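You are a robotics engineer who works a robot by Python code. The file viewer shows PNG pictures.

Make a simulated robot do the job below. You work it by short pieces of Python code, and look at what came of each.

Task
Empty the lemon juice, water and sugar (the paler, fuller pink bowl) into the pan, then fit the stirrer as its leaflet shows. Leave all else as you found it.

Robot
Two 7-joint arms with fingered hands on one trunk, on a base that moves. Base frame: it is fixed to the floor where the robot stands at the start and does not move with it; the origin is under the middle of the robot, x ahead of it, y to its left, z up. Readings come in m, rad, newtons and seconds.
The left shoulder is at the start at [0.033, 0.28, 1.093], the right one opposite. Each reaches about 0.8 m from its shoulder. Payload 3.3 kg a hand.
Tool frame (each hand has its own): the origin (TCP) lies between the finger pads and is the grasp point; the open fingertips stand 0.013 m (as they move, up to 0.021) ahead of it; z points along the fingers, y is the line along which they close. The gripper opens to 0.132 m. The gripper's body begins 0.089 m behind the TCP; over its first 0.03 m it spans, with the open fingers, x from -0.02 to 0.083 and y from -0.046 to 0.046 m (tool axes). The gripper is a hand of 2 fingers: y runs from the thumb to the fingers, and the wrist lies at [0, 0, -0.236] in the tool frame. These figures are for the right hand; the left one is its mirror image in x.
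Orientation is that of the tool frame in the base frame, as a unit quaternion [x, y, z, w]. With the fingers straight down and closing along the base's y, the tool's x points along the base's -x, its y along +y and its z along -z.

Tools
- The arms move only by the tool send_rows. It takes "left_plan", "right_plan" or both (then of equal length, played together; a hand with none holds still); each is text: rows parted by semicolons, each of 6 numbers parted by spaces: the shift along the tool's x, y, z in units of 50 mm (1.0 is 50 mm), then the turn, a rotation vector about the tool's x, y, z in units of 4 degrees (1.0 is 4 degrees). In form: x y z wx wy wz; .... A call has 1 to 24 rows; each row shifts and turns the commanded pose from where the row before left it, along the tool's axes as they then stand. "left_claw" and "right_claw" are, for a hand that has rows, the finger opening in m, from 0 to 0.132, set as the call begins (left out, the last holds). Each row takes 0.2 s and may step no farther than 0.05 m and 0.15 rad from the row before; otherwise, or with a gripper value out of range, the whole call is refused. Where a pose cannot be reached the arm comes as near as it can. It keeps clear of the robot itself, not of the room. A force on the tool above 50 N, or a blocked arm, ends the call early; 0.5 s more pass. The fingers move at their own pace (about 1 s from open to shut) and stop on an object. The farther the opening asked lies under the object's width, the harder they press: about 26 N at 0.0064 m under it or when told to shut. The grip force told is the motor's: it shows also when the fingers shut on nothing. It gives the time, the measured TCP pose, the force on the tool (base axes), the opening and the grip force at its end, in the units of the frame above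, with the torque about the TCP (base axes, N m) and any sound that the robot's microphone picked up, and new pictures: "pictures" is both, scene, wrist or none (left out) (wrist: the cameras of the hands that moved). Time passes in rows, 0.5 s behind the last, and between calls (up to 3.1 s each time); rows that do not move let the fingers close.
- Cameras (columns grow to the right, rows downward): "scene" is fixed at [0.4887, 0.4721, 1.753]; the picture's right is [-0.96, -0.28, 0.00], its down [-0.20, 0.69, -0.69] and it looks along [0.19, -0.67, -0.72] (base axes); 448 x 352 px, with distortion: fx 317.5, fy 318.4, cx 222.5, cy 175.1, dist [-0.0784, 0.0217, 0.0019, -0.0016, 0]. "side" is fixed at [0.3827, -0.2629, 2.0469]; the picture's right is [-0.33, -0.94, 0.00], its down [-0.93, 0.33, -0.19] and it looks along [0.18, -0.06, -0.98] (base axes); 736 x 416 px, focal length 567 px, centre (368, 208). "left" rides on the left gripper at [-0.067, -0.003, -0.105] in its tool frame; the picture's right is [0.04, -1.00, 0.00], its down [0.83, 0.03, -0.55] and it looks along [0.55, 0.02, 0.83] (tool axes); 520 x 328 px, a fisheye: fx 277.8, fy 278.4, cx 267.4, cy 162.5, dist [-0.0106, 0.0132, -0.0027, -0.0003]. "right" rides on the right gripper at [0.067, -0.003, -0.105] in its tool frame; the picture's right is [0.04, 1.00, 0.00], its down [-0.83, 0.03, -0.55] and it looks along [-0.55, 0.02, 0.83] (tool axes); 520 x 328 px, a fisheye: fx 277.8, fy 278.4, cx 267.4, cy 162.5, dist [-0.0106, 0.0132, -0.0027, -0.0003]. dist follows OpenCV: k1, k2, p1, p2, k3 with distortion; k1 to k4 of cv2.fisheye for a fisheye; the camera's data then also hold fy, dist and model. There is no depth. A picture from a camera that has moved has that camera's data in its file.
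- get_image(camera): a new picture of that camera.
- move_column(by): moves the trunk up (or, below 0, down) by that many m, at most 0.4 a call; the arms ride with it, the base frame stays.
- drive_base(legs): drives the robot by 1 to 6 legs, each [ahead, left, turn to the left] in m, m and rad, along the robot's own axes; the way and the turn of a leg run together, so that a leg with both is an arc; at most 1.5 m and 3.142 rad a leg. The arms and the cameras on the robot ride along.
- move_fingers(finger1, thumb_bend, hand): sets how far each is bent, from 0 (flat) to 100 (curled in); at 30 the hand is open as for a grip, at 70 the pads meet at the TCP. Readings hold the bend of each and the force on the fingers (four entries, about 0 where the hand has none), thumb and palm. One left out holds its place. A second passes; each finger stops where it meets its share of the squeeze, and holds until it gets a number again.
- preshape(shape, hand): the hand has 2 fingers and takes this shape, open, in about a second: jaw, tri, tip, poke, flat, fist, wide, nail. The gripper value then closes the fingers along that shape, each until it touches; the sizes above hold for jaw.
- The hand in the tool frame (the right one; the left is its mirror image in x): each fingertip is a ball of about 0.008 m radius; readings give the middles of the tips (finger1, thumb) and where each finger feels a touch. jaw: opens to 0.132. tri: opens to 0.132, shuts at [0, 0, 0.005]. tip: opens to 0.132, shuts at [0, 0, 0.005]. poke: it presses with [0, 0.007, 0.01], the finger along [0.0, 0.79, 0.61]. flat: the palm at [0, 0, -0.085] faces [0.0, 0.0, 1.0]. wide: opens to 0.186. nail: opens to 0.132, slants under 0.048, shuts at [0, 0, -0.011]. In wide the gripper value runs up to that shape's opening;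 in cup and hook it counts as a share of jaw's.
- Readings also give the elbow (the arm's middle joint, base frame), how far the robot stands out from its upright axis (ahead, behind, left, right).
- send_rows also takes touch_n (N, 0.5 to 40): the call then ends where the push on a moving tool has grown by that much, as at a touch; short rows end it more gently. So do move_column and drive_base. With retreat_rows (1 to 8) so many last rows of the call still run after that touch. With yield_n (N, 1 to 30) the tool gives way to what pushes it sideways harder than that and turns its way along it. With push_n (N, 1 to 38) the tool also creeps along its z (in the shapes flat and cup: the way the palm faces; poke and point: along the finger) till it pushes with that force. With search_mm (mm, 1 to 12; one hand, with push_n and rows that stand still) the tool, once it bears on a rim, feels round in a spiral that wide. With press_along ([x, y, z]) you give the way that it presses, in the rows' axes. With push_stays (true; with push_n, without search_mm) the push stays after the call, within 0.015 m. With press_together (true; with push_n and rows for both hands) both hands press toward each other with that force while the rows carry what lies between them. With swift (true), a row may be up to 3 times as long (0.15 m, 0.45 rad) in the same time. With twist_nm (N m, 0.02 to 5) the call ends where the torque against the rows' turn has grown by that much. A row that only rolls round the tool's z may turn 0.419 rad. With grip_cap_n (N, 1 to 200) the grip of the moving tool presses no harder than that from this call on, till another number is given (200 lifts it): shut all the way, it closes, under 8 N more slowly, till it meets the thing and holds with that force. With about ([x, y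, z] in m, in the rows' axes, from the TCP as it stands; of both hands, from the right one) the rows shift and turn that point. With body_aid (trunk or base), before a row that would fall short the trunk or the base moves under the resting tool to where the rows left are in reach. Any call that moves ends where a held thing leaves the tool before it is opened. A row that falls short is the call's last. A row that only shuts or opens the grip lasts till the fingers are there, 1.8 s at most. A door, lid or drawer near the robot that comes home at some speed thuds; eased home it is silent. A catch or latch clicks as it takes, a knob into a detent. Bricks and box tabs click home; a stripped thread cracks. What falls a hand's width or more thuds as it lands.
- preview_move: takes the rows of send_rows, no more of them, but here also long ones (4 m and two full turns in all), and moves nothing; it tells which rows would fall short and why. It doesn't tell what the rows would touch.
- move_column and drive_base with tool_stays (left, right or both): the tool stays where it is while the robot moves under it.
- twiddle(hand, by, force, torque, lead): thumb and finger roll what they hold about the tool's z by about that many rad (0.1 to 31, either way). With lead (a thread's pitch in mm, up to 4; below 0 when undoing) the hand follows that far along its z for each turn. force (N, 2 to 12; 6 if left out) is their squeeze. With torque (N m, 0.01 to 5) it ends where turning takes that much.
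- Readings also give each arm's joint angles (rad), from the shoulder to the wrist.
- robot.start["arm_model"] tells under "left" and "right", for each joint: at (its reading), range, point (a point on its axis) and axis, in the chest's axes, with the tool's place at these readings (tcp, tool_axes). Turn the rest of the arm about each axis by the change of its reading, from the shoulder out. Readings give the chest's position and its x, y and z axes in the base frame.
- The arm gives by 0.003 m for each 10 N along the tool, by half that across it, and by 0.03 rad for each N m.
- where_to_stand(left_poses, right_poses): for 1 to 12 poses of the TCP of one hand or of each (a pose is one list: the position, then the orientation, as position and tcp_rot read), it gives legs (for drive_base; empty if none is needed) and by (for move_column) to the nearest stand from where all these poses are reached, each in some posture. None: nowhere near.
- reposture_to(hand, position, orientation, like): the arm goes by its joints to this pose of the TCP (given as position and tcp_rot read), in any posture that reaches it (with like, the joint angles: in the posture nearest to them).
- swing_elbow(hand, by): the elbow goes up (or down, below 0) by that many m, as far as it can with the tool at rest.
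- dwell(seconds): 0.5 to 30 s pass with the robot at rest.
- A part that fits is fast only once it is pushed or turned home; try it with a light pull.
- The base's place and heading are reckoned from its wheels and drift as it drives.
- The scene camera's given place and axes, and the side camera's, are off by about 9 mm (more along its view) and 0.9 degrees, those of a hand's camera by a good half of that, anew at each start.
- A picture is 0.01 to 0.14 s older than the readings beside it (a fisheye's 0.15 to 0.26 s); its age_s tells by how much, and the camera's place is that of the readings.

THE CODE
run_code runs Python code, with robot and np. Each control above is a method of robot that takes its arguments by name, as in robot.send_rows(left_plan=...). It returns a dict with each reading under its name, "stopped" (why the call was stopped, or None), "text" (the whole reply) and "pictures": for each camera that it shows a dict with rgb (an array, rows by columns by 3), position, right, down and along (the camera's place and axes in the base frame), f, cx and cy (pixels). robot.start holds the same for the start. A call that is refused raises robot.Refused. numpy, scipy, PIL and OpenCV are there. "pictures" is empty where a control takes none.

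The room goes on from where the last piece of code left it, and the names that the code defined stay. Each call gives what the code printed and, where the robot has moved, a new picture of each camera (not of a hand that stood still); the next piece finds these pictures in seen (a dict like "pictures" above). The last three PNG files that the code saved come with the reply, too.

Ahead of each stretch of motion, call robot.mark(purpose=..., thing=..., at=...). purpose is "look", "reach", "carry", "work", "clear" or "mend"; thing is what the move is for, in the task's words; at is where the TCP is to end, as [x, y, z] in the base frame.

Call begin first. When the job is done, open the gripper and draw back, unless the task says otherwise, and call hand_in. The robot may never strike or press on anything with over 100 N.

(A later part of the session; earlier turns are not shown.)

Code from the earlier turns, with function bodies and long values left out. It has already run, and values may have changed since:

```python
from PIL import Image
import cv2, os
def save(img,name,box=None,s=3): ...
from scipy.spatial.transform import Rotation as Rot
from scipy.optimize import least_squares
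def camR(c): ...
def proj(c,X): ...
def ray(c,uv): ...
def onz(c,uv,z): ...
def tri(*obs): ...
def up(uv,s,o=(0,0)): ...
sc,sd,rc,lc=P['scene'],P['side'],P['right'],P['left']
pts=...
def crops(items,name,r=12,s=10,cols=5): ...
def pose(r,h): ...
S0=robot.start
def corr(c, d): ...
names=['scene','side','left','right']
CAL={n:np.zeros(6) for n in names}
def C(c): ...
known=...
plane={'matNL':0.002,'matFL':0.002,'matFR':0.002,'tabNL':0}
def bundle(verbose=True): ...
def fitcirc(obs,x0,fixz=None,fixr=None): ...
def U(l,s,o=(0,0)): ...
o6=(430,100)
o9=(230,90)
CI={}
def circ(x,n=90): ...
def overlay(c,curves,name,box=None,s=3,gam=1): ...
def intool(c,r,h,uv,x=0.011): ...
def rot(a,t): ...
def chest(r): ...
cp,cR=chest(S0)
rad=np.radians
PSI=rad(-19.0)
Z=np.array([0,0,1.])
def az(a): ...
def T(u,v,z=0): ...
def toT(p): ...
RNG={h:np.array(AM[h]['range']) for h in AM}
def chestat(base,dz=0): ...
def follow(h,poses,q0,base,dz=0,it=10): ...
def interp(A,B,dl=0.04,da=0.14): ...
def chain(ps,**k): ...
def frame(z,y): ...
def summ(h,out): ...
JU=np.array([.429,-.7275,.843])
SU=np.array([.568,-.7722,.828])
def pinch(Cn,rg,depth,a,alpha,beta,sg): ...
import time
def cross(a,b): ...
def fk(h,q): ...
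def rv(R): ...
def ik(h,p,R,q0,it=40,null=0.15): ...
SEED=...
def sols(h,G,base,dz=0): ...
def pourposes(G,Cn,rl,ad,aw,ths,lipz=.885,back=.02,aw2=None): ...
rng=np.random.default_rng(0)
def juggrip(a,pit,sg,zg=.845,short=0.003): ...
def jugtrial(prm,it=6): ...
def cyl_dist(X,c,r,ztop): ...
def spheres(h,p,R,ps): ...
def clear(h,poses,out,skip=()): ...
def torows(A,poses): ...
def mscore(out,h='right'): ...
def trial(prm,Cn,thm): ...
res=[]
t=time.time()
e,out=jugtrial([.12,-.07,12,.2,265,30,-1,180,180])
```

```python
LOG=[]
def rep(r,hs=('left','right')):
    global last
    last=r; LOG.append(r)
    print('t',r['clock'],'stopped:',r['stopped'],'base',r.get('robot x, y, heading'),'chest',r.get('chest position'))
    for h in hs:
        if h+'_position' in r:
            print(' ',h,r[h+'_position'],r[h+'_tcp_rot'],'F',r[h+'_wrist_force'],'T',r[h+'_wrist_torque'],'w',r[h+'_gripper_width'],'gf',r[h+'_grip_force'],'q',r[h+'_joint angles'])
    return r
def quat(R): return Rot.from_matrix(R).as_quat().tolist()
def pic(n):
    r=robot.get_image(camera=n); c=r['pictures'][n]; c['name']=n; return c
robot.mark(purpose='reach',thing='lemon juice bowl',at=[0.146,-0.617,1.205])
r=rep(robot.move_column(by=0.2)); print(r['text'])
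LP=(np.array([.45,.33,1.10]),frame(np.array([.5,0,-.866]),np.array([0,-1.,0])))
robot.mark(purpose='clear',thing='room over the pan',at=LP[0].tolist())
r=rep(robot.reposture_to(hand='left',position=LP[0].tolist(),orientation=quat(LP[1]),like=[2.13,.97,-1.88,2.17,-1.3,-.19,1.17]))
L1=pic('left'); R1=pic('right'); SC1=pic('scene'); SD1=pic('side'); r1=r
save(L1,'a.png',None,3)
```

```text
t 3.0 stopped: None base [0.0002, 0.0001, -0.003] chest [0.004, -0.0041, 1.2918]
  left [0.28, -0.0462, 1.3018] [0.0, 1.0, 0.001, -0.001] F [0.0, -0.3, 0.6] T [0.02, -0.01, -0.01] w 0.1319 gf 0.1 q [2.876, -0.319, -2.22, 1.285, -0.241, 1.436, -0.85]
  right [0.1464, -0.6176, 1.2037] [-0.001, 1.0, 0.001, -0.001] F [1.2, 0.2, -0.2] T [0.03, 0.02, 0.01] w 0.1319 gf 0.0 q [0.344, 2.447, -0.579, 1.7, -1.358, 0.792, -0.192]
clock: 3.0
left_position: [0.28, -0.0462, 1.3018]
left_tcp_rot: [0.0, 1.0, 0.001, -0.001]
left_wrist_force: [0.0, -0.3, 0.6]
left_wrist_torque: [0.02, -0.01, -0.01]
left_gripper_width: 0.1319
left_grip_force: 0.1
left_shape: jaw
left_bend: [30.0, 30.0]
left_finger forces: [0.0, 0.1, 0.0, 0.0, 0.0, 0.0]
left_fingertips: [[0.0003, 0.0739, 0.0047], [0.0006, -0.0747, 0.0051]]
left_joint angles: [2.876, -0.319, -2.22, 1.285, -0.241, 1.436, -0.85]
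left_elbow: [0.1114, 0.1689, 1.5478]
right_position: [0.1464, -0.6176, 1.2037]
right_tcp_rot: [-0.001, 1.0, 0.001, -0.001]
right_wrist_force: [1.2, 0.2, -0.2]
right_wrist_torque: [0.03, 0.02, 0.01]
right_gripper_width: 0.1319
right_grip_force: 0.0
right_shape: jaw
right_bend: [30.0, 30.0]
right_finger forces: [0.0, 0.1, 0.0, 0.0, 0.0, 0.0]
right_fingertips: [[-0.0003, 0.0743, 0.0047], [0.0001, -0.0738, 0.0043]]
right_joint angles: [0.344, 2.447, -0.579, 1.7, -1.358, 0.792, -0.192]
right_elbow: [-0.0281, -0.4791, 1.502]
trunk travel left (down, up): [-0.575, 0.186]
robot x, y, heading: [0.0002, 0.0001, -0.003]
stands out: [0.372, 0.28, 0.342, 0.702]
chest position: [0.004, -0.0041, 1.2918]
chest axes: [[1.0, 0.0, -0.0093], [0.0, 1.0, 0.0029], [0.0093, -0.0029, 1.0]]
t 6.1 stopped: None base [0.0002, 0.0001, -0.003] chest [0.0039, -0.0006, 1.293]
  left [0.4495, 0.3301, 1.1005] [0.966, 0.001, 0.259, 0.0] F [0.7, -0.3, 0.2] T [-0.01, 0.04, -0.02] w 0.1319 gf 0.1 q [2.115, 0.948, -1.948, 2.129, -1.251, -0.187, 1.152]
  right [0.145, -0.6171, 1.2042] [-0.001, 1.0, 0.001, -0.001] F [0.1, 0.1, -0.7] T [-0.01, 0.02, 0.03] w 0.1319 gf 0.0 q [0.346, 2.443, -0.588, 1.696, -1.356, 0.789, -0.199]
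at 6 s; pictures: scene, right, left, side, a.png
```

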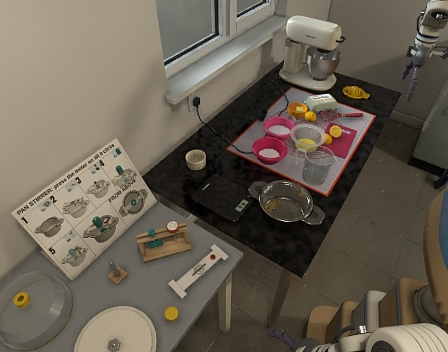

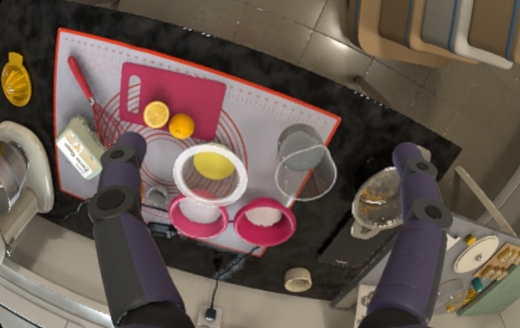

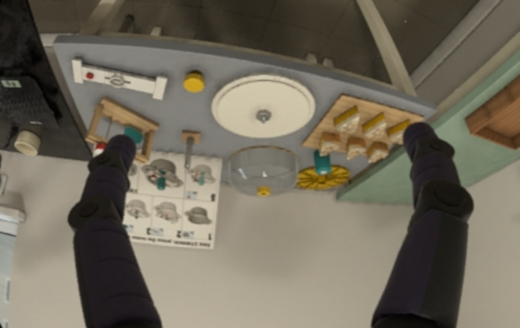

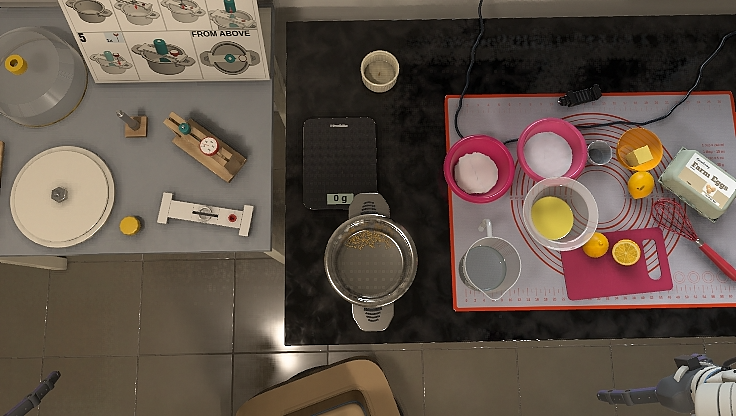

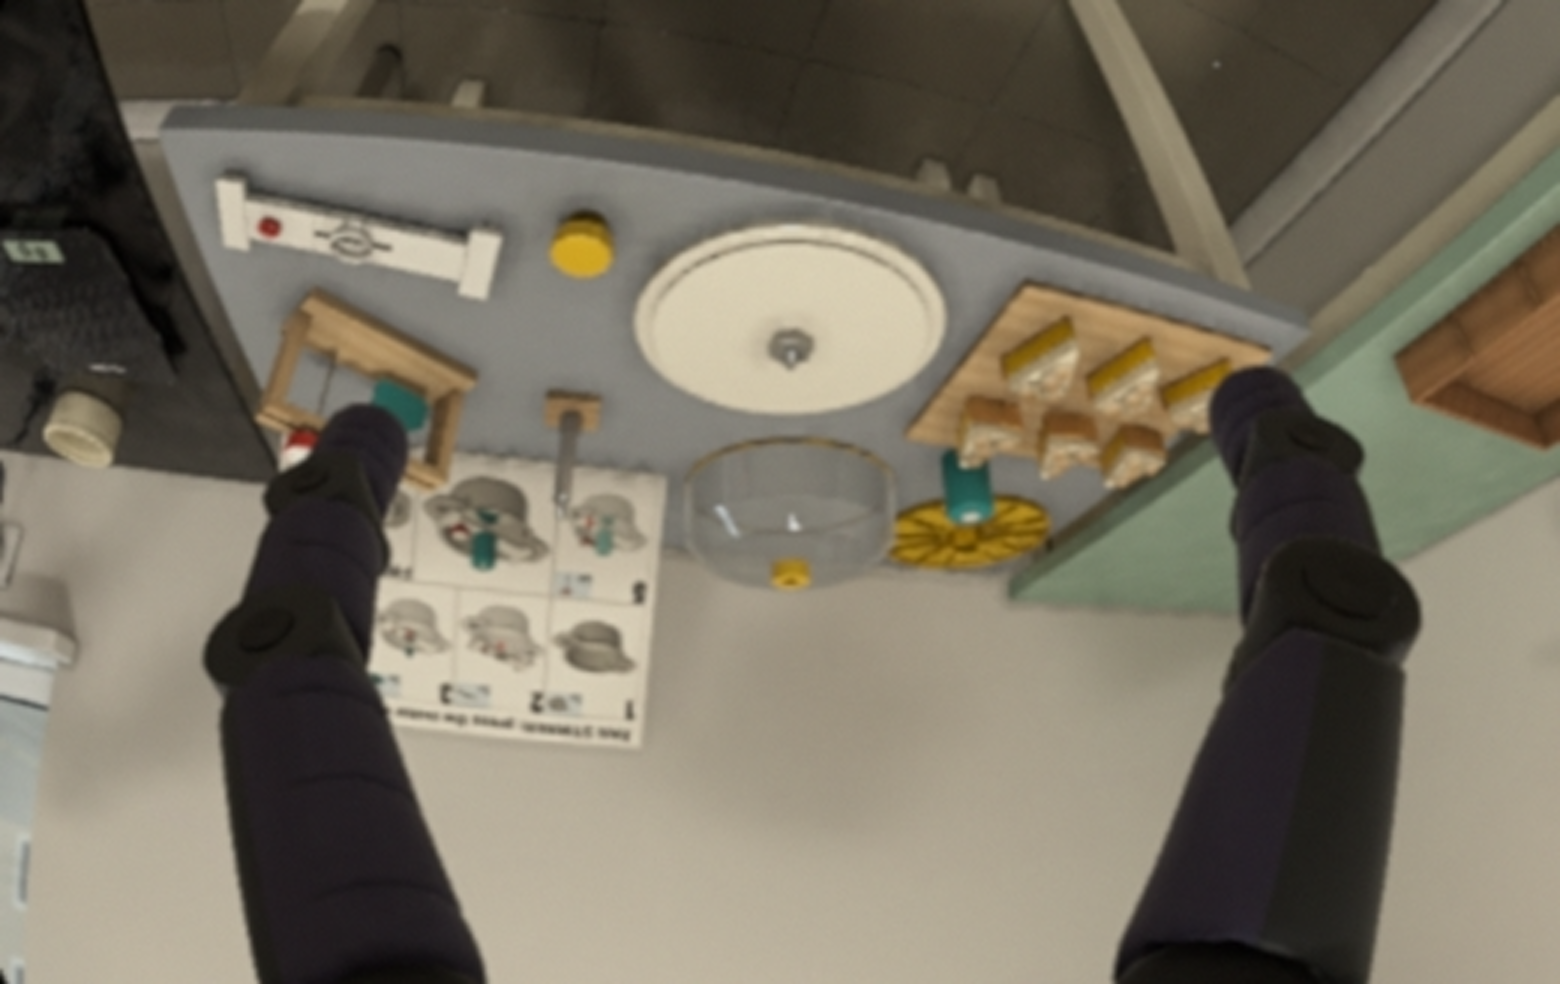

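```python
save(R1,'a.png',None,3)
def tipsof(r):
    o={}
    for h in ['left','right']:
        p,R=pose(r,h)
        for i in range(2): o[h+str(i)]=p+R@np.array(r[h+'_fingertips'][i])
    return o
t1=tipsof(r1); it=[]
for k,X in t1.items():
    for n,c in [('sc',SC1),('sd',SD1)]:
        uv=proj(C(c),X)[0]; print(k,n,uv)
        if 0<uv[0]<c['rgb'].shape[1] and 0<uv[1]<c['rgb'].shape[0]: it.append((k+n,c,uv))
for k in pts:
    X=tri(*[(C(c),uv) for c,uv in pts[k]])[0]
    for n,c in [('L',L1),('R',R1)]:
        uv=proj(C(c),X)[0]
        if 0<uv[0]<c['rgb'].shape[1] and 0<uv[1]<c['rgb'].shape[0]: it.append((k+n,c,uv)); print(k,n,uv)
crops(it,'b.png',r=10,s=10,cols=6)
```

```text
left0 sc [270.6819 334.5945]
left0 sd [ 53.3566 375.9216]
left1 sc [253.9682 422.7415]
left1 sd [-35.9889 408.2402]
right0 sc [408.3823  98.1049]
right0 sd [603.3427 395.6863]
right1 sc [403.0114  76.5316]
right1 sd [695.7064 359.889 ]
matNL R [340.6136 116.4816]
matFL R [260.1461 255.7148]
matFR R [ 60.0117 186.3517]
tabNL R [461.2742 147.5552]
greyNR L [50.6665 42.4639]
greyNR R [427.0245 206.1663]
redhole L [87.177  76.2367]
redhole R [431.9198 231.5761]
dial L [ 99.0545 153.3422]
dial R [421.7916 282.0624]
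padtop L [123.6822 163.9881]
padtop R [423.9478 289.6064]
yknob L [190.4001  86.9444]
yknob R [471.0089 241.0481]
halflemon R [155.5058 113.0876]
spout R [323.9316 144.6863]
brA L [72.1857 82.5973]
brA R [417.8823 234.2914]
brB L [68.9817 60.2825]
brB R [433.54   220.1985]
brC L [163.8207  80.0697]
brC R [460.0115 237.2477]
brD L [158.8898 101.1869]
brD R [446.3927 249.5889]
boardNR R [124.1266  60.8718]
whiskEnd R [71.3818 55.1369]
ferrule R [91.779  98.7675]
at 6 s; pictures: a.png, b.png
```

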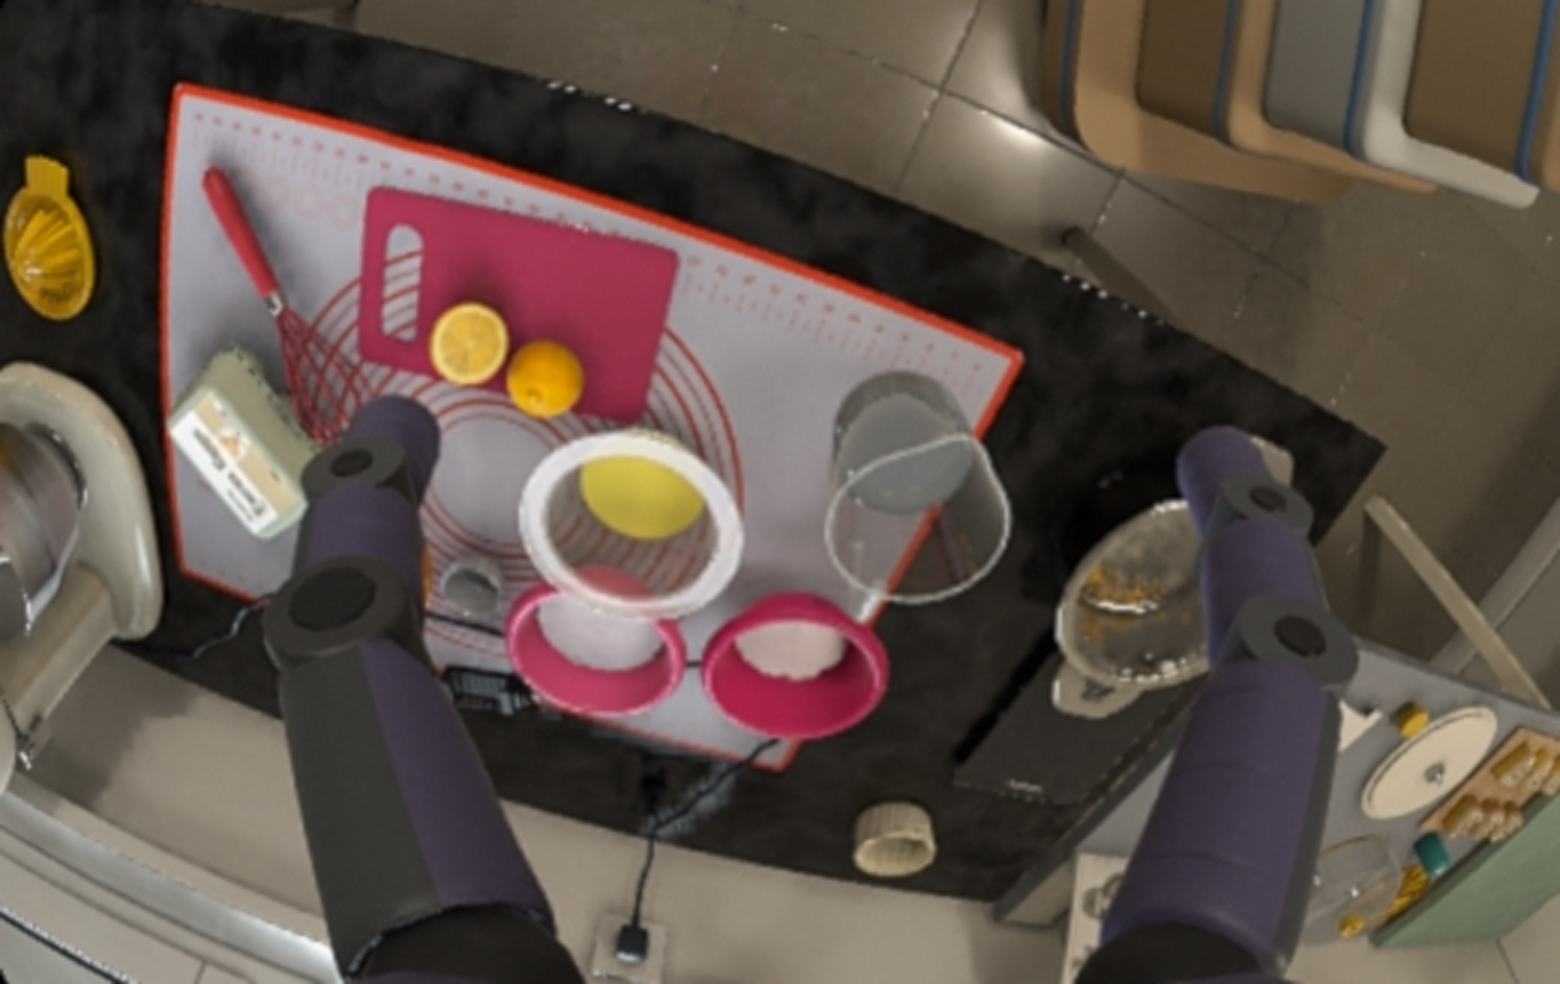

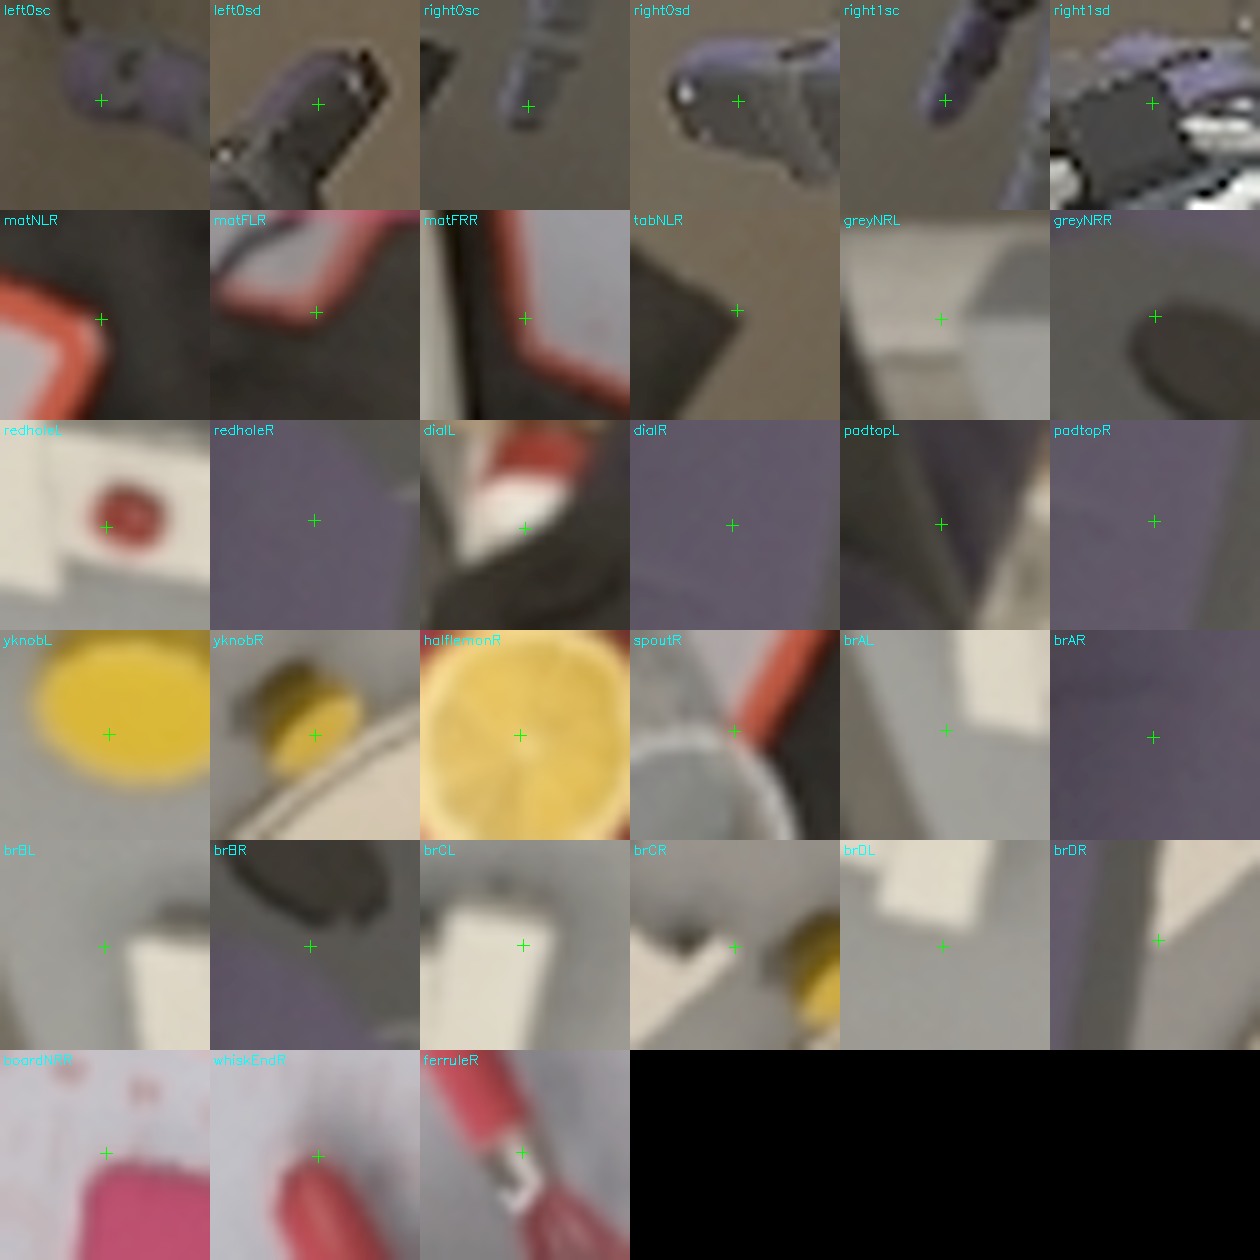

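```python
for k,uv in {'matNL':(340.9,117.8),'matFL':(260.2,256.6),'matFR':(59.8,190.2),'tabNL':(462,148.5),'yknob':(471.1,241.2),'halflemon':(156.1,114.1),'brC':(460.4,237.4),'boardNR':(122.9,62.8),'whiskEnd':(70.2,56.3),'ferrule':(91.6,100.5),'spout':(323.4,145.5)}.items(): pts[k].append((R1,np.array(uv)))
for k,uv in {'greyNR':(52.9,42.5),'redhole':(89.5,75.3),'yknob':(193.6,84.5),'brA':(74.4,81.8),'brB':(71.2,59.7),'brC':(167.1,78.1),'brD':(161.8,99.6)}.items(): pts[k].append((L1,np.array(uv)))
pts['motortop']=[(L1,up((968,513),3)),(rc,up((858,925),9,(400,220))),(R1,up((1440,873),3))]
pts['pin']=[(L1,up((791,358),3)),(sd,up((228,779),4)),(sc,up((570,1073),5,(0,130))),(R1,up((1440,778),3))]
pts['domeknob']=[(L1,up((790,579),3)),(sd,up((55,253),4)),(sc,up((104,842),5,(0,130)))]
pts['matNR']=[(sc,up((1128,347),3)),(R1,up((178,86),3))]; plane['matNR']=.002
known+=[(t1['left0'],SC1,(270.7,332.8),1),(t1['left0'],SD1,(55.2,375.2),1.2),(t1['right0'],SC1,(408.1,97.9),.7),(t1['right0'],SD1,(601.5,394.9),1.2),(t1['right1'],SC1,(403,76.3),.7)]
H=bundle()
```

```text
{'scene': array([ 0.0035, -0.0008, -0.0096, -0.0025, -0.0082,  0.0021]), 'side': array([ 0.0004,  0.0027, -0.0164, -0.009 ,  0.003 ,  0.006 ]), 'left': array([ 0.0011,  0.004 ,  0.0005, -0.0064, -0.0024,  0.0065]), 'right': array([-0.0023,  0.0039, -0.0088,  0.0148,  0.0008,  0.0004])} h 0.7593948203682013 22.725973602350827
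matNL [ 0.3105 -0.4453  0.7611] [array([ 0.1, -0.4]), array([-0.6, -0.5]), array([ 0.6, -0.9]), array([-0.3, -0.1])]
matFL [ 0.7922 -0.6126  0.7637] [array([-0.3,  0. ]), array([0.2, 0.7]), array([-0.2,  0.3])]
matFR [ 0.5705 -1.2742  0.7537] [array([ 0.2, -0.6]), array([-0.6, -0.7]), array([ 0.5, -0.9])]
tabNL [ 0.3687 -0.0625  0.7584] [array([-0.,  0.]), array([-0.1, -0.1]), array([0.5, 0.1]), array([-0.4, -0.2])]
greyNR [ 0.5835 -0.0976  0.7564] [array([0.2, 0.1]), array([-0.3, -0.5]), array([-0.2, -0.2])]
redhole [ 0.6789 -0.0426  0.7778] [array([-0.1, -0.1]), array([ 0.3, -0.1]), array([ 0.2, -0. ]), array([ 0.1, -0.1])]
dial [ 0.8215 -0.0596  0.8852] [array([0., 0.]), array([-0. , -0.1])]
padtop [ 0.8784 -0.0203  0.8859] [array([0., 0.]), array([-0. , -0.1])]
yknob [0.7392 0.1809 0.7901] [array([0. , 0.3]), array([ 0.2, -0.2]), array([0.1, 0. ]), array([-0.2,  0.1])]
halflemon [ 0.3    -0.8488  0.7982] [array([-0. ,  0.1]), array([-0.4,  0.4]), array([-0.6,  0.4])]
spout [ 0.3078 -0.5108  0.9003] [array([-0.1,  0.2]), array([0.3, 0.5]), array([-0.6,  0.6]), array([0.2, 0.2])]
brA [ 0.6899 -0.0958  0.7754] [array([ 0.1, -0.1]), array([-0.1,  0.1]), array([-0.1,  0.1]), array([ 0.1, -0.1])]
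brB [ 0.6265 -0.0613  0.7764] [array([0.2, 0. ]), array([-0.3,  0.3]), array([-0.4,  0.4]), array([ 0.1, -0.1])]
brC [0.7285 0.1238 0.7739] [array([-0.4,  0.2]), array([0.4, 0. ]), array([ 0.4, -0.3]), array([-0.2,  0.2]), array([-0.3,  0.1])]
brD [0.7922 0.0896 0.7752] [array([-0.2, -0.2]), array([ 0.3, -0.6]), array([ 0.5, -0.4]), array([-0.1, -0.2])]
boardNR [ 0.1876 -0.9259  0.7676] [array([0., 0.]), array([ 0.3, -0.2]), array([-0.3,  0.4]), array([ 0.5, -0.4])]
whiskEnd [ 0.1578 -1.0726  0.7693] [array([0. , 0.2]), array([-0.3,  0.2]), array([-0. ,  0.1])]
ferrule [ 0.2659 -1.0191  0.7847] [array([-0. , -0.2]), array([-0.,  0.]), array([0.4, 0. ]), array([-0.1, -0.3])]
motortop [1.1035 0.4791 0.8272] [array([0.2, 0.6]), array([0.4, 0.2]), array([-0.6, -0.6])]
pin [0.8601 0.3133 0.7988] [array([-0.1, -0.2]), array([-0.1,  0.3]), array([-0.1, -0. ]), array([-0.1,  0.1])]
domeknob [1.1594 0.2962 0.8679] [array([0.2, 0.3]), array([ 0.6, -0. ]), array([0. , 0.2])]
matNR [ 0.0841 -1.0998  0.7628] [array([-0.3, -0.3]), array([ 0.5, -0.9])]
scene [-0.0923 -1.369 ]
scene [-0.0749 -0.0782]
scene [0.7963 0.2695]
side [-0.541   0.5553]
side [ 0.7039 -1.1638]
right [-1.3578  0.9103]
right [1.8061 1.3637]
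left [2.4718 0.6077]
left [-0.807   0.5147]
scene [ 0.3275 -0.1004]
side [-0.4659  0.5764]
scene [0.2225 0.344 ]
side [0.8912 0.4082]
scene [0.0805 0.3917]
at 6 s; pictures: none, as the robot has not moved
```

```python
bt=T(.12,-.07); print(bt)
robot.mark(purpose='reach',thing='lemon juice bowl',at=[0.16,-0.74,1.204])
r=rep(robot.drive_base(legs=[[float(bt[0]),float(bt[1]),float(rad(-7))]])); r2=r
L2=pic('left'); R2=pic('right'); SC2=pic('scene'); SD2=pic('side')
it=[]
for k,X in tipsof(r2).items():
    for n,c in [('sc',SC2),('sd',SD2)]:
        uv=proj(C(c),X)[0]
        if 0<uv[0]<c['rgb'].shape[1] and 0<uv[1]<c['rgb'].shape[0]: it.append((k+n,c,uv)); print(k,n,uv)
def LM(k): return tri(*[(C(c),uv) for c,uv in pts[k]])[0]
for k in pts:
    for n,c in [('L',L2),('R',R2)]:
        uv=proj(C(c),LM(k))[0]
        if 0<uv[0]<c['rgb'].shape[1] and 0<uv[1]<c['rgb'].shape[0]: it.append((k+n,c,uv)); print(k,n,uv)
crops(it,'b.png',r=12,s=8,cols=7)
```

```text
[ 0.0907 -0.1053  0.    ]
t 8.1 stopped: None base [0.0866, -0.1079, -0.125] chest [0.0894, -0.106, 1.2933]
  left [0.5713, 0.1665, 1.1001] [0.964, -0.059, 0.259, 0.016] F [0.0, -0.6, 0.2] T [-0.05, 0.02, 0.03] w 0.1319 gf 0.0 q [2.115, 0.948, -1.946, 2.129, -1.251, -0.187, 1.152]
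  right [0.1531, -0.7355, 1.2064] [0.062, 0.998, 0.001, -0.001] F [0.0, -0.5, -0.6] T [-0.01, -0.02, -0.04] w 0.1319 gf 0.0 q [0.346, 2.443, -0.588, 1.696, -1.356, 0.789, -0.199]
left0 sc [236.9088 249.8601]
left0 sd [132.3766 276.8156]
left1 sc [210.5665 307.3724]
left1 sd [ 44.7527 296.4148]
right0 sc [399.1953  79.2879]
right0 sd [672.0208 355.273 ]
right1 sc [399.9631  61.6974]
matNL R [398.2949 104.6918]
matFL L [ 15.4785 113.4862]
matFL R [321.99   251.7558]
matFR R [106.9459 207.2437]
tabNL R [502.9658 123.8475]
greyNR R [475.3384 183.9952]
redhole L [147.3477  21.3858]
redhole R [480.5268 208.2276]
dial L [161.6849 121.5163]
dial R [476.0724 258.8721]
padtop L [193.0429 135.2306]
padtop R [477.5928 266.4513]
yknob L [287.6555  26.7488]
yknob R [514.9045 213.7038]
halflemon R [218.4076 117.1457]
spout R [397.3336 131.8604]
brA L [125.2295  33.6914]
brA R [468.2108 212.3245]
brB L [124.3303   0.3058]
brB R [481.8162 196.822 ]
brC L [251.3526  20.8987]
brC R [504.8474 211.1747]
brD L [239.8221  52.1865]
brD R [493.0481 224.9298]
boardNR R [176.9814  66.3011]
whiskEnd R [114.319   65.4111]
ferrule R [143.1591 109.1579]
motortop L [411.3209 142.3607]
pin L [362.6781  74.3121]
domeknob L [346.9584 171.2098]
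domeknob R [498.2194 284.3502]
matNR R [98.9541 36.2188]
at 8 s; pictures: scene, right, left, side, b.png
```

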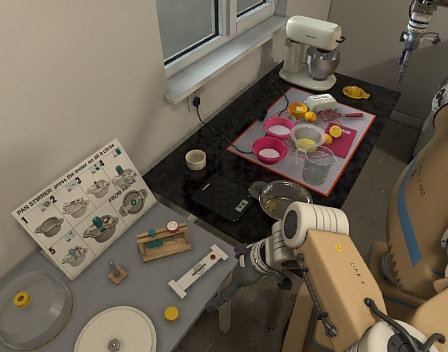

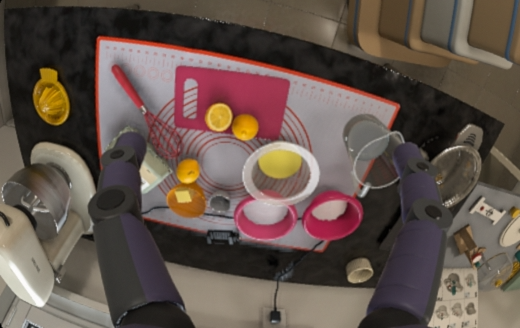

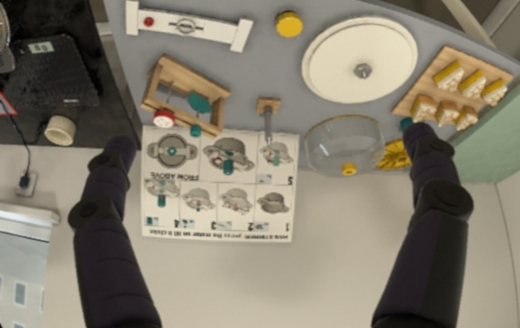

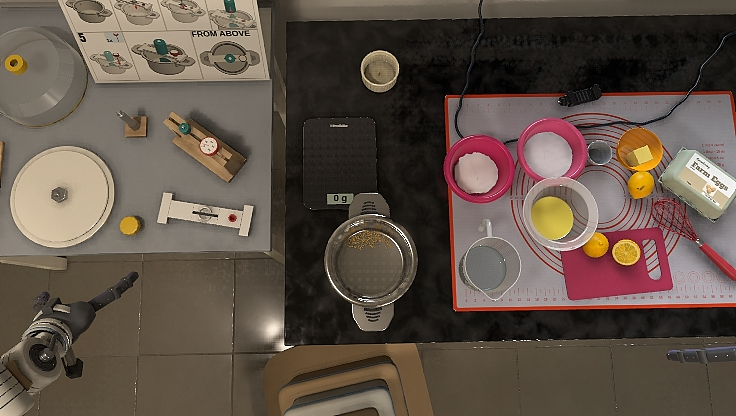

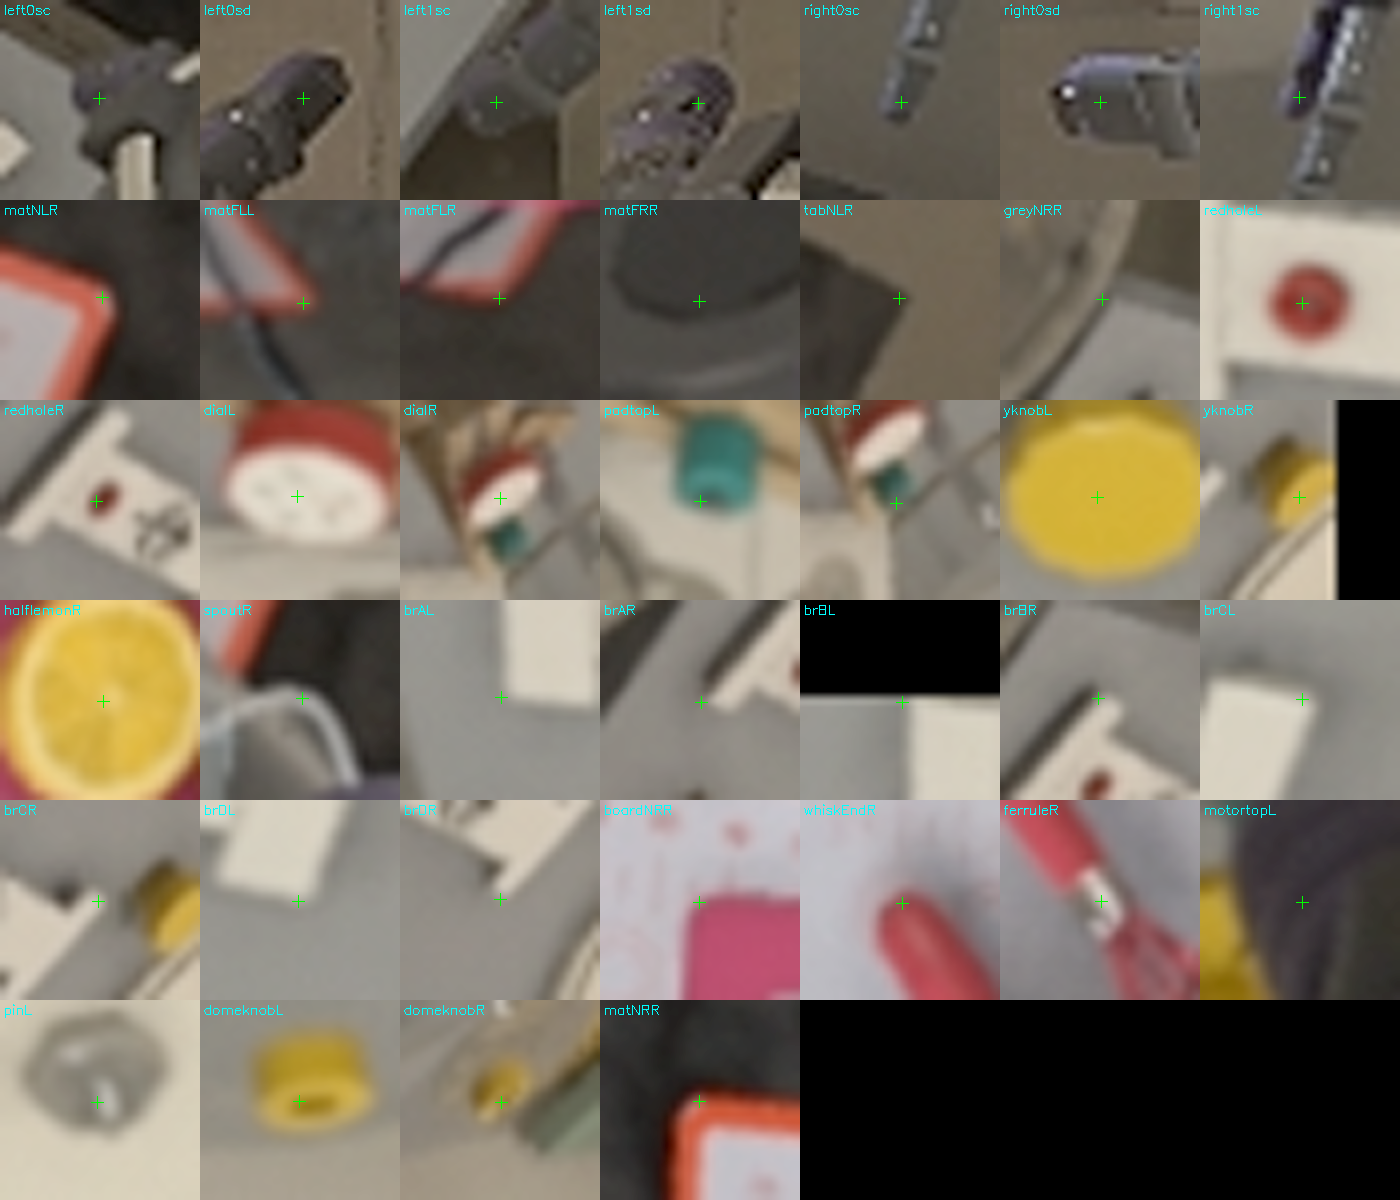

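```python
ODO={0:np.zeros(3),1:np.zeros(3)}; STAND=1
L2['stand']=1;R2['stand']=1
def odo(c,d):
    Rz=rot(Z,d[2]); c2=dict(c); c2['position']=Rz@c['position']+np.array([d[0],d[1],0])
    for k in('right','down','along'): c2[k]=Rz@c[k]
    return c2
def C(c,cal=None,od=None):
    cal=cal or CAL; od=od or ODO
    c2=corr(c,cal[c['name']])
    if c['name'] in('left','right'):
        c2=odo(c2,od[c.get('stand',0)])
    return c2
def pic(n):
    r=robot.get_image(camera=n); c=r['pictures'][n]; c['name']=n; c['stand']=STAND; return c
def W(G,s=None):  # odom -> world
    d=ODO[STAND if s is None else s]; Rz=rot(Z,d[2]); return Rz@G[0]+np.array([d[0],d[1],0]),Rz@G[1]
def O(G):  # world -> odom
    d=ODO[STAND]; Rz=rot(Z,d[2]); return Rz.T@(G[0]-np.array([d[0],d[1],0])),Rz.T@G[1]
def cur(h): return W(pose(last,h))
for k,uv in {'matNL':(399.5,104.7),'matFL':(322,252.2),'tabNL':(504,123.5),'redhole':(481.3,208),'dial':(476.7,258.6),'halflemon':(218.8,116.5),'brA':(468.8,212.7),'brC':(505.4,211),'brD':(493.5,225),'boardNR':(176.6,66.1),'ferrule':(143,109.4),'matNR':(97.7,35.9)}.items(): pts[k].append((R2,np.array(uv)))
for k,uv in {'matFL':(17.5,113.5),'redhole':(148.35,21.4),'dial':(162.8,121.1),'yknob':(288.8,26.6),'brA':(125.9,33.3),'brC':(253.2,20.6),'brD':(241.6,51.9),'pin':(363.7,74.8),'domeknob':(348.9,171.6)}.items(): pts[k].append((L2,np.array(uv)))
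from scipy.sparse import lil_matrix
def bundle(verbose=1):
    keys=list(pts); X0=[LM(k) for k in keys]; ns=len(ODO)-1; n0=25+3*ns
    bycam={}
    for i,k in enumerate(keys):
        for c,uv in pts[k]: bycam.setdefault(id(c),[c,[],[]]); bycam[id(c)][1].append(i); bycam[id(c)][2].append(uv)
    def f(x):
        cal={n:x[6*i:6*i+6] for i,n in enumerate(names)}; h=x[24]; od={0:np.zeros(3)}; r=[]
        for s in range(ns): od[s+1]=x[25+3*s:28+3*s]; r+=list(od[s+1]/.03)
        X=x[n0:].reshape(-1,3)
        for n in names:
            s=1 if n in('scene','side') else .6
            r+=list(cal[n]/(s*np.array([.006,.006,.012,.01,.01,.01])))
        for c,ii,uvs in bycam.values(): r+=list(((proj(C(c,cal,od),X[ii])-np.array(uvs))/0.7).ravel())
        for k,Xi in zip(keys,X):
            if k in plane: r.append((Xi[2]-h-plane[k])/.001)
        for Xk,c,uv,s in known: r+=list((proj(C(c,cal,od),Xk)[0]-uv)/s)
        return np.array(r)
    x0=np.concatenate([CAL[n] for n in names]+[[0.76]]+[ODO[s+1] for s in range(ns)]+X0)
    s=least_squares(f,x0,loss='soft_l1',x_scale=0.01,max_nfev=25)
    for i,n in enumerate(names): CAL[n]=s.x[6*i:6*i+6]
    for k in range(ns): ODO[k+1]=s.x[25+3*k:28+3*k]
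    print(CAL,ODO,'h',s.x[24],s.cost)
    if verbose:
        for k in keys:
            X,e=tri(*[(C(c),uv) for c,uv in pts[k]]); print(k,X,np.abs(e).max())
    return s.x[24]
H=bundle()
CI['sugar']=fitcirc([(sd,U([(522,300),(730,104),(944,300),(590,160),(880,165),(575,430),(900,425)],6,o6)),(sc,U([(302,325),(440,240),(590,315),(350,265),(540,270),(350,395),(450,428)],9,o9)),(R1,U([(506,640),(600,714),(686,665)],3))],[.58,-.77,.83,.075])
CI['juice']=fitcirc([(sd,U([(557,680),(780,460),(1012,690),(790,908),(625,520),(945,845),(950,530)],6,o6)),(sc,U([(545,400),(700,303),(872,420),(720,512),(600,330),(820,340),(600,475),(820,490)],9,o9)),(rc,U([(722,765),(560,638),(650,665),(460,665),(650,838)],3)),(R1,U([(520,515),(625,432),(745,535),(640,620)],3))],[.44,-.72,.86,.08])
CI['jug']=fitcirc([(sd,U([(212,990),(375,820),(546,985),(260,870),(500,870)],6,o6)),(sc,U([(677,570),(800,505),(830,675),(720,640),(900,545)],9,o9)),(rc,U([(838,800),(950,858),(1092,760),(900,725),(1040,830)],3)),(R1,U([(828,535),(910,602),(1008,520)],3))],[.37,-.53,.9,.056])
CI['pan']=fitcirc([(sd,U([(103,572),(243,432),(383,572),(243,712)],3,(290,70))),(sc,U([(260,980),(500,810),(750,1025),(540,1190),(350,840),(680,890),(350,1120),(690,1140)],9,o9)),(R1,U([(1057,620),(1150,686),(1170,501)],3))],[.48,-.3,.84,.1])
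for k in ['sugar','juice','jug','pan']: print(k,CI[k])
cv=[circ(CI[k][0]) for k in ['sugar','juice','jug','pan']]
overlay(R2,cv,'a.png',(220,100,500,260),5)
Image.fromarray(cv2.resize(L2['rgb'][::-1,::-1][80:300,220:400],None,fx=6,fy=6,interpolation=cv2.INTER_CUBIC)).save('b.png')
```

```text
{'scene': array([ 0.0043, -0.0003, -0.0099, -0.0016, -0.0091,  0.0028]), 'side': array([-0.0012,  0.0045, -0.0174, -0.0068,  0.0043,  0.0051]), 'left': array([ 0.0014,  0.0038,  0.001 , -0.0071, -0.0037,  0.0055]), 'right': array([-0.002 ,  0.0038, -0.0091,  0.0138, -0.0005,  0.0002])} {0: array([0., 0., 0.]), 1: array([ 0.0003, -0.0019, -0.0002])} h 0.7593263783196497 27.54402528282276
matNL [ 0.3109 -0.4455  0.7615] 0.8
matFL [ 0.7955 -0.6139  0.7625] 0.8
matFR [ 0.5719 -1.2769  0.7535] 0.9
tabNL [ 0.3689 -0.0627  0.7586] 0.6
greyNR [ 0.584  -0.098   0.7567] 0.5
redhole [ 0.6793 -0.0429  0.7784] 0.4
dial [ 0.8219 -0.0597  0.8853] 0.1
padtop [ 0.8787 -0.0203  0.8868] 0.0
yknob [0.7398 0.1804 0.7901] 0.3
halflemon [ 0.3005 -0.8505  0.7971] 0.8
spout [ 0.3082 -0.5111  0.9004] 0.8
brA [ 0.6905 -0.0963  0.7761] 0.4
brB [ 0.6269 -0.0617  0.7766] 0.4
brC [0.7291 0.1236 0.7739] 0.5
brD [0.7929 0.0894 0.7754] 0.7
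boardNR [ 0.1881 -0.9288  0.7657] 0.5
whiskEnd [ 0.1581 -1.0744  0.7686] 0.3
ferrule [ 0.2667 -1.0218  0.7837] 0.4
motortop [1.104  0.4783 0.8273] 0.7
pin [0.8608 0.3128 0.7991] 0.4
domeknob [1.1591 0.2966 0.8693] 0.7
matNR [ 0.0832 -1.1072  0.7581] 1.1
sugar (array([ 0.5713, -0.7782,  0.8191,  0.0791]), np.float64(0.6022219402622084))
juice (array([ 0.4306, -0.7305,  0.8389,  0.0832]), np.float64(0.8994867434173718))
jug (array([ 0.3771, -0.5352,  0.8972,  0.0578]), np.float64(0.5282474229750946))
pan (array([ 0.4747, -0.3054,  0.8484,  0.0998]), np.float64(0.26479501372054787))
at 8 s; pictures: a.png, b.png
```

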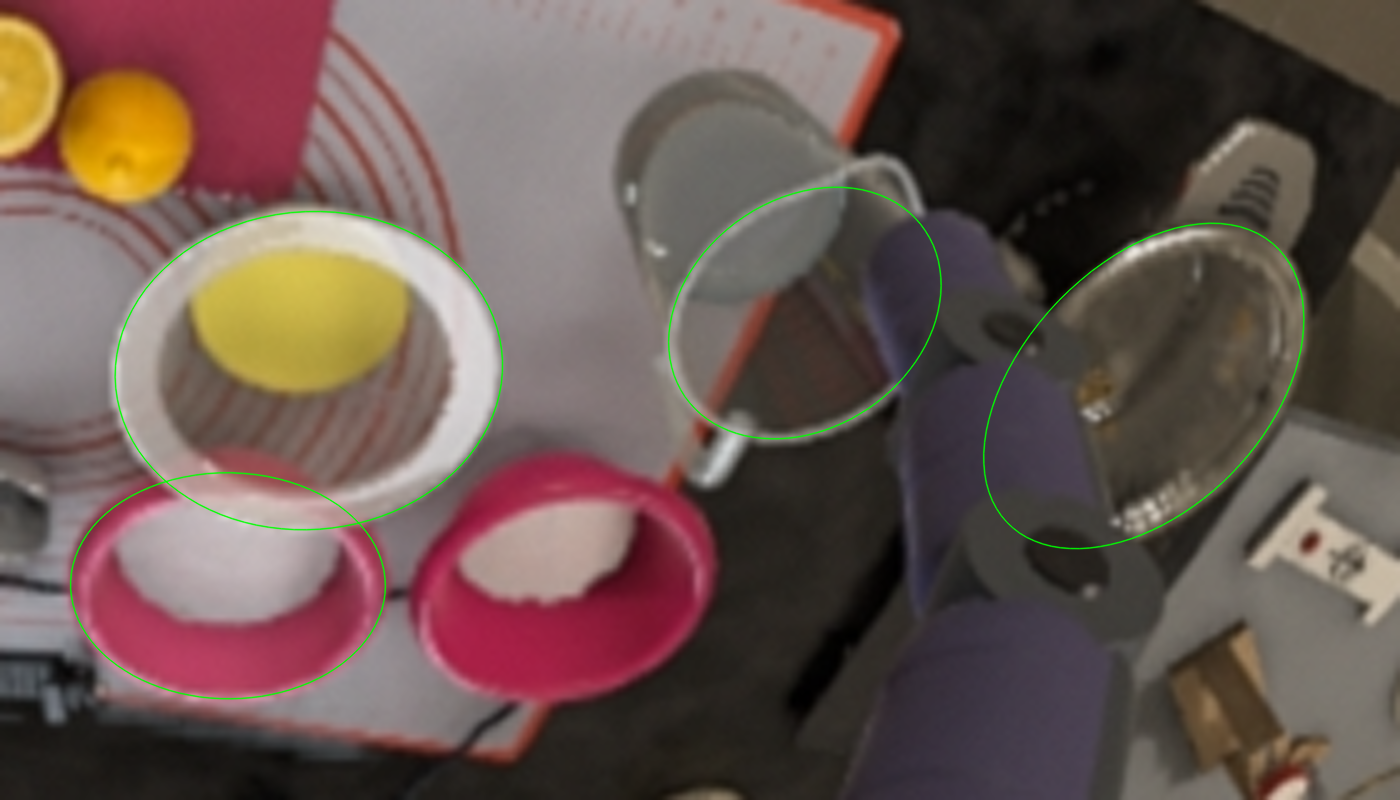

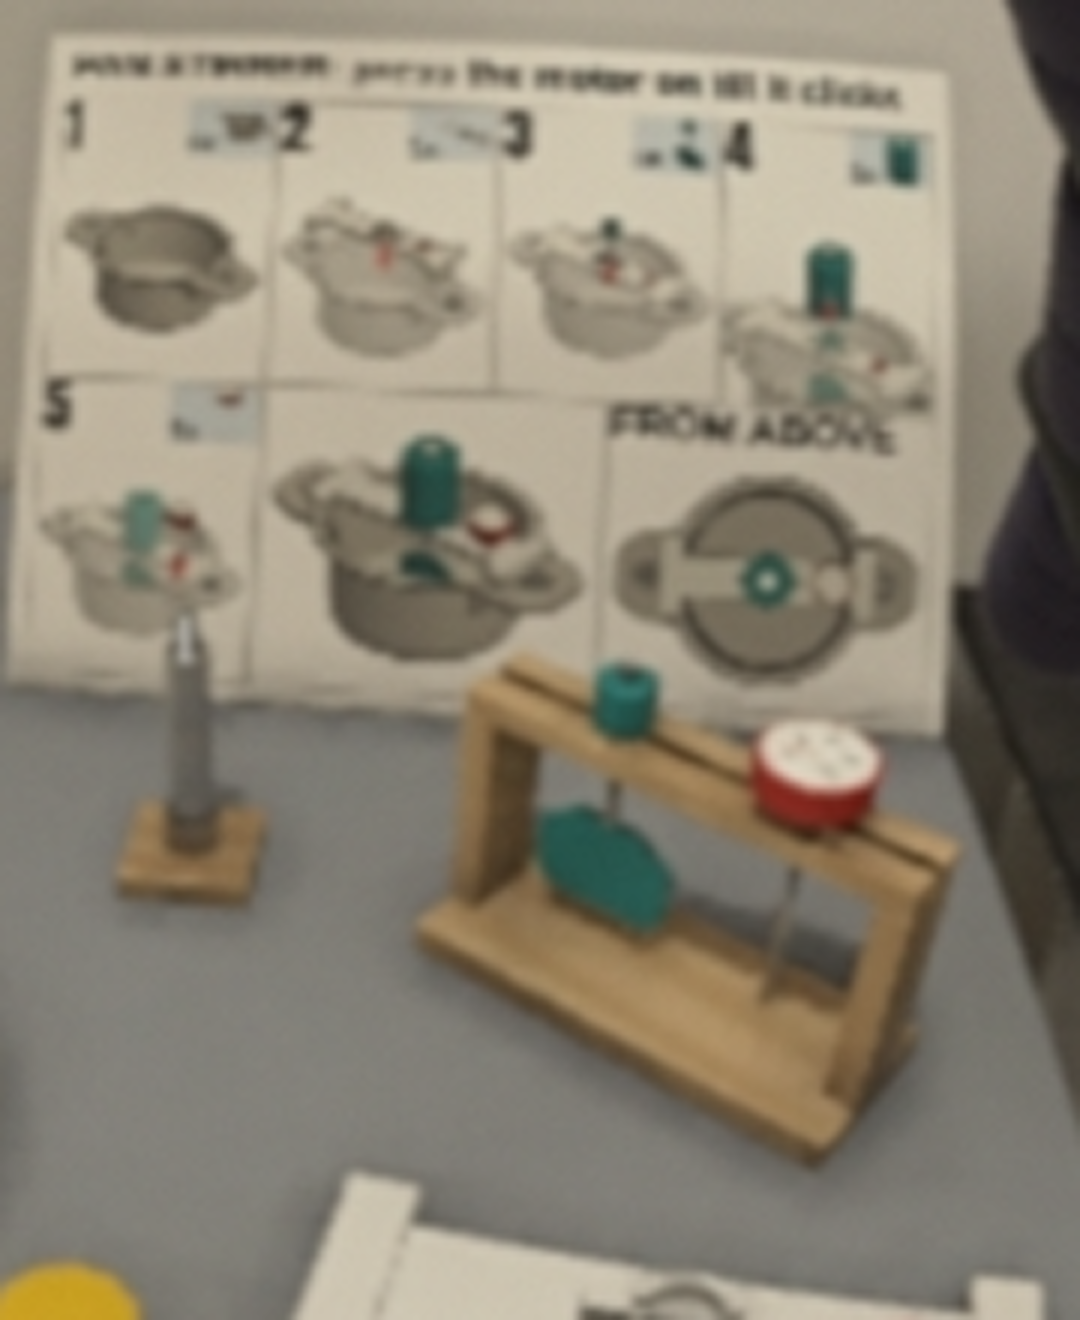

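```python
JU=np.array([.4303,-.730,.840]); SU=np.array([.571,-.777,.821]); JG=np.array([.377,-.535,.897]); PAN=np.array([.4747,-.3054,.848])
def prev(h,keys,start=None):
    A=start or cur(h); r=robot.preview_move(**{h+'_plan':torows(A,keys)}); print(r['text'].split('\n')[0]); return r
G=pinch(JU,.058,.030,172,30,-12,1); Gp=(G[0]-.085*G[1][:,2],G[1]); Gu=(G[0]+.14*Z,G[1])
print(G)
for aw,aw2 in [(-70,-88),(-55,-75),(-85,-100)]:
    r=prev('right',[Gp,G,Gu]+pourposes(G,JU,.083,172+178,aw,[30,55,80,110],aw2=aw2))
print(r)
b=last['robot x, y, heading']
def sim(h,keys,q=None,start=None):
    global cp,cR
    c,Rc=W(chest(last)); q=np.array(last[h+'_joint angles'] if q is None else q); out=[]; ps=chain([start or cur(h)]+keys)
    for p,R in ps:
        q,e=ik(h,(p-c)@Rc,Rc.T@R,q,7); out.append((q,e,fk(h,q)[2]@Rc.T+c))
    return ps,out
ps,out=sim('right',[Gp,G,Gu]+pourposes(G,JU,.083,350,-70,[30,55,80,110],aw2=-88)); print(summ('right',out),clear('right',ps,out,['ju']))
```

```text
(array([ 0.3786, -0.7037,  0.81  ]), array([[-0.3514, -0.7716,  0.5302],
       [-0.9187,  0.3932, -0.0368],
       [-0.1801, -0.5   , -0.8471]]))
every row is in reach
every row is in reach
every row is in reach
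{'stopped': None, 'text': 'every row is in reach\nright fingertips at the last pose, as now bent (base frame): [[0.479, -0.286, 1.1], [0.471, -0.311, 0.954]]', 'every row is in reach': '', 'right fingertips at the last pose, as now bent (base frame)': [[0.479, -0.286, 1.1], [0.471, -0.311, 0.954]], 'pictures': {}}
{'err': np.float64(0.0), 'marg': array([1.2 , 0.17, 0.62, 0.26, 0.05, 1.34, 1.47]), 'minz': array([1.19, 1.07, 1.01])} {'lemon': (0.05, 1)}
at 8 s; pictures: scene, side
```

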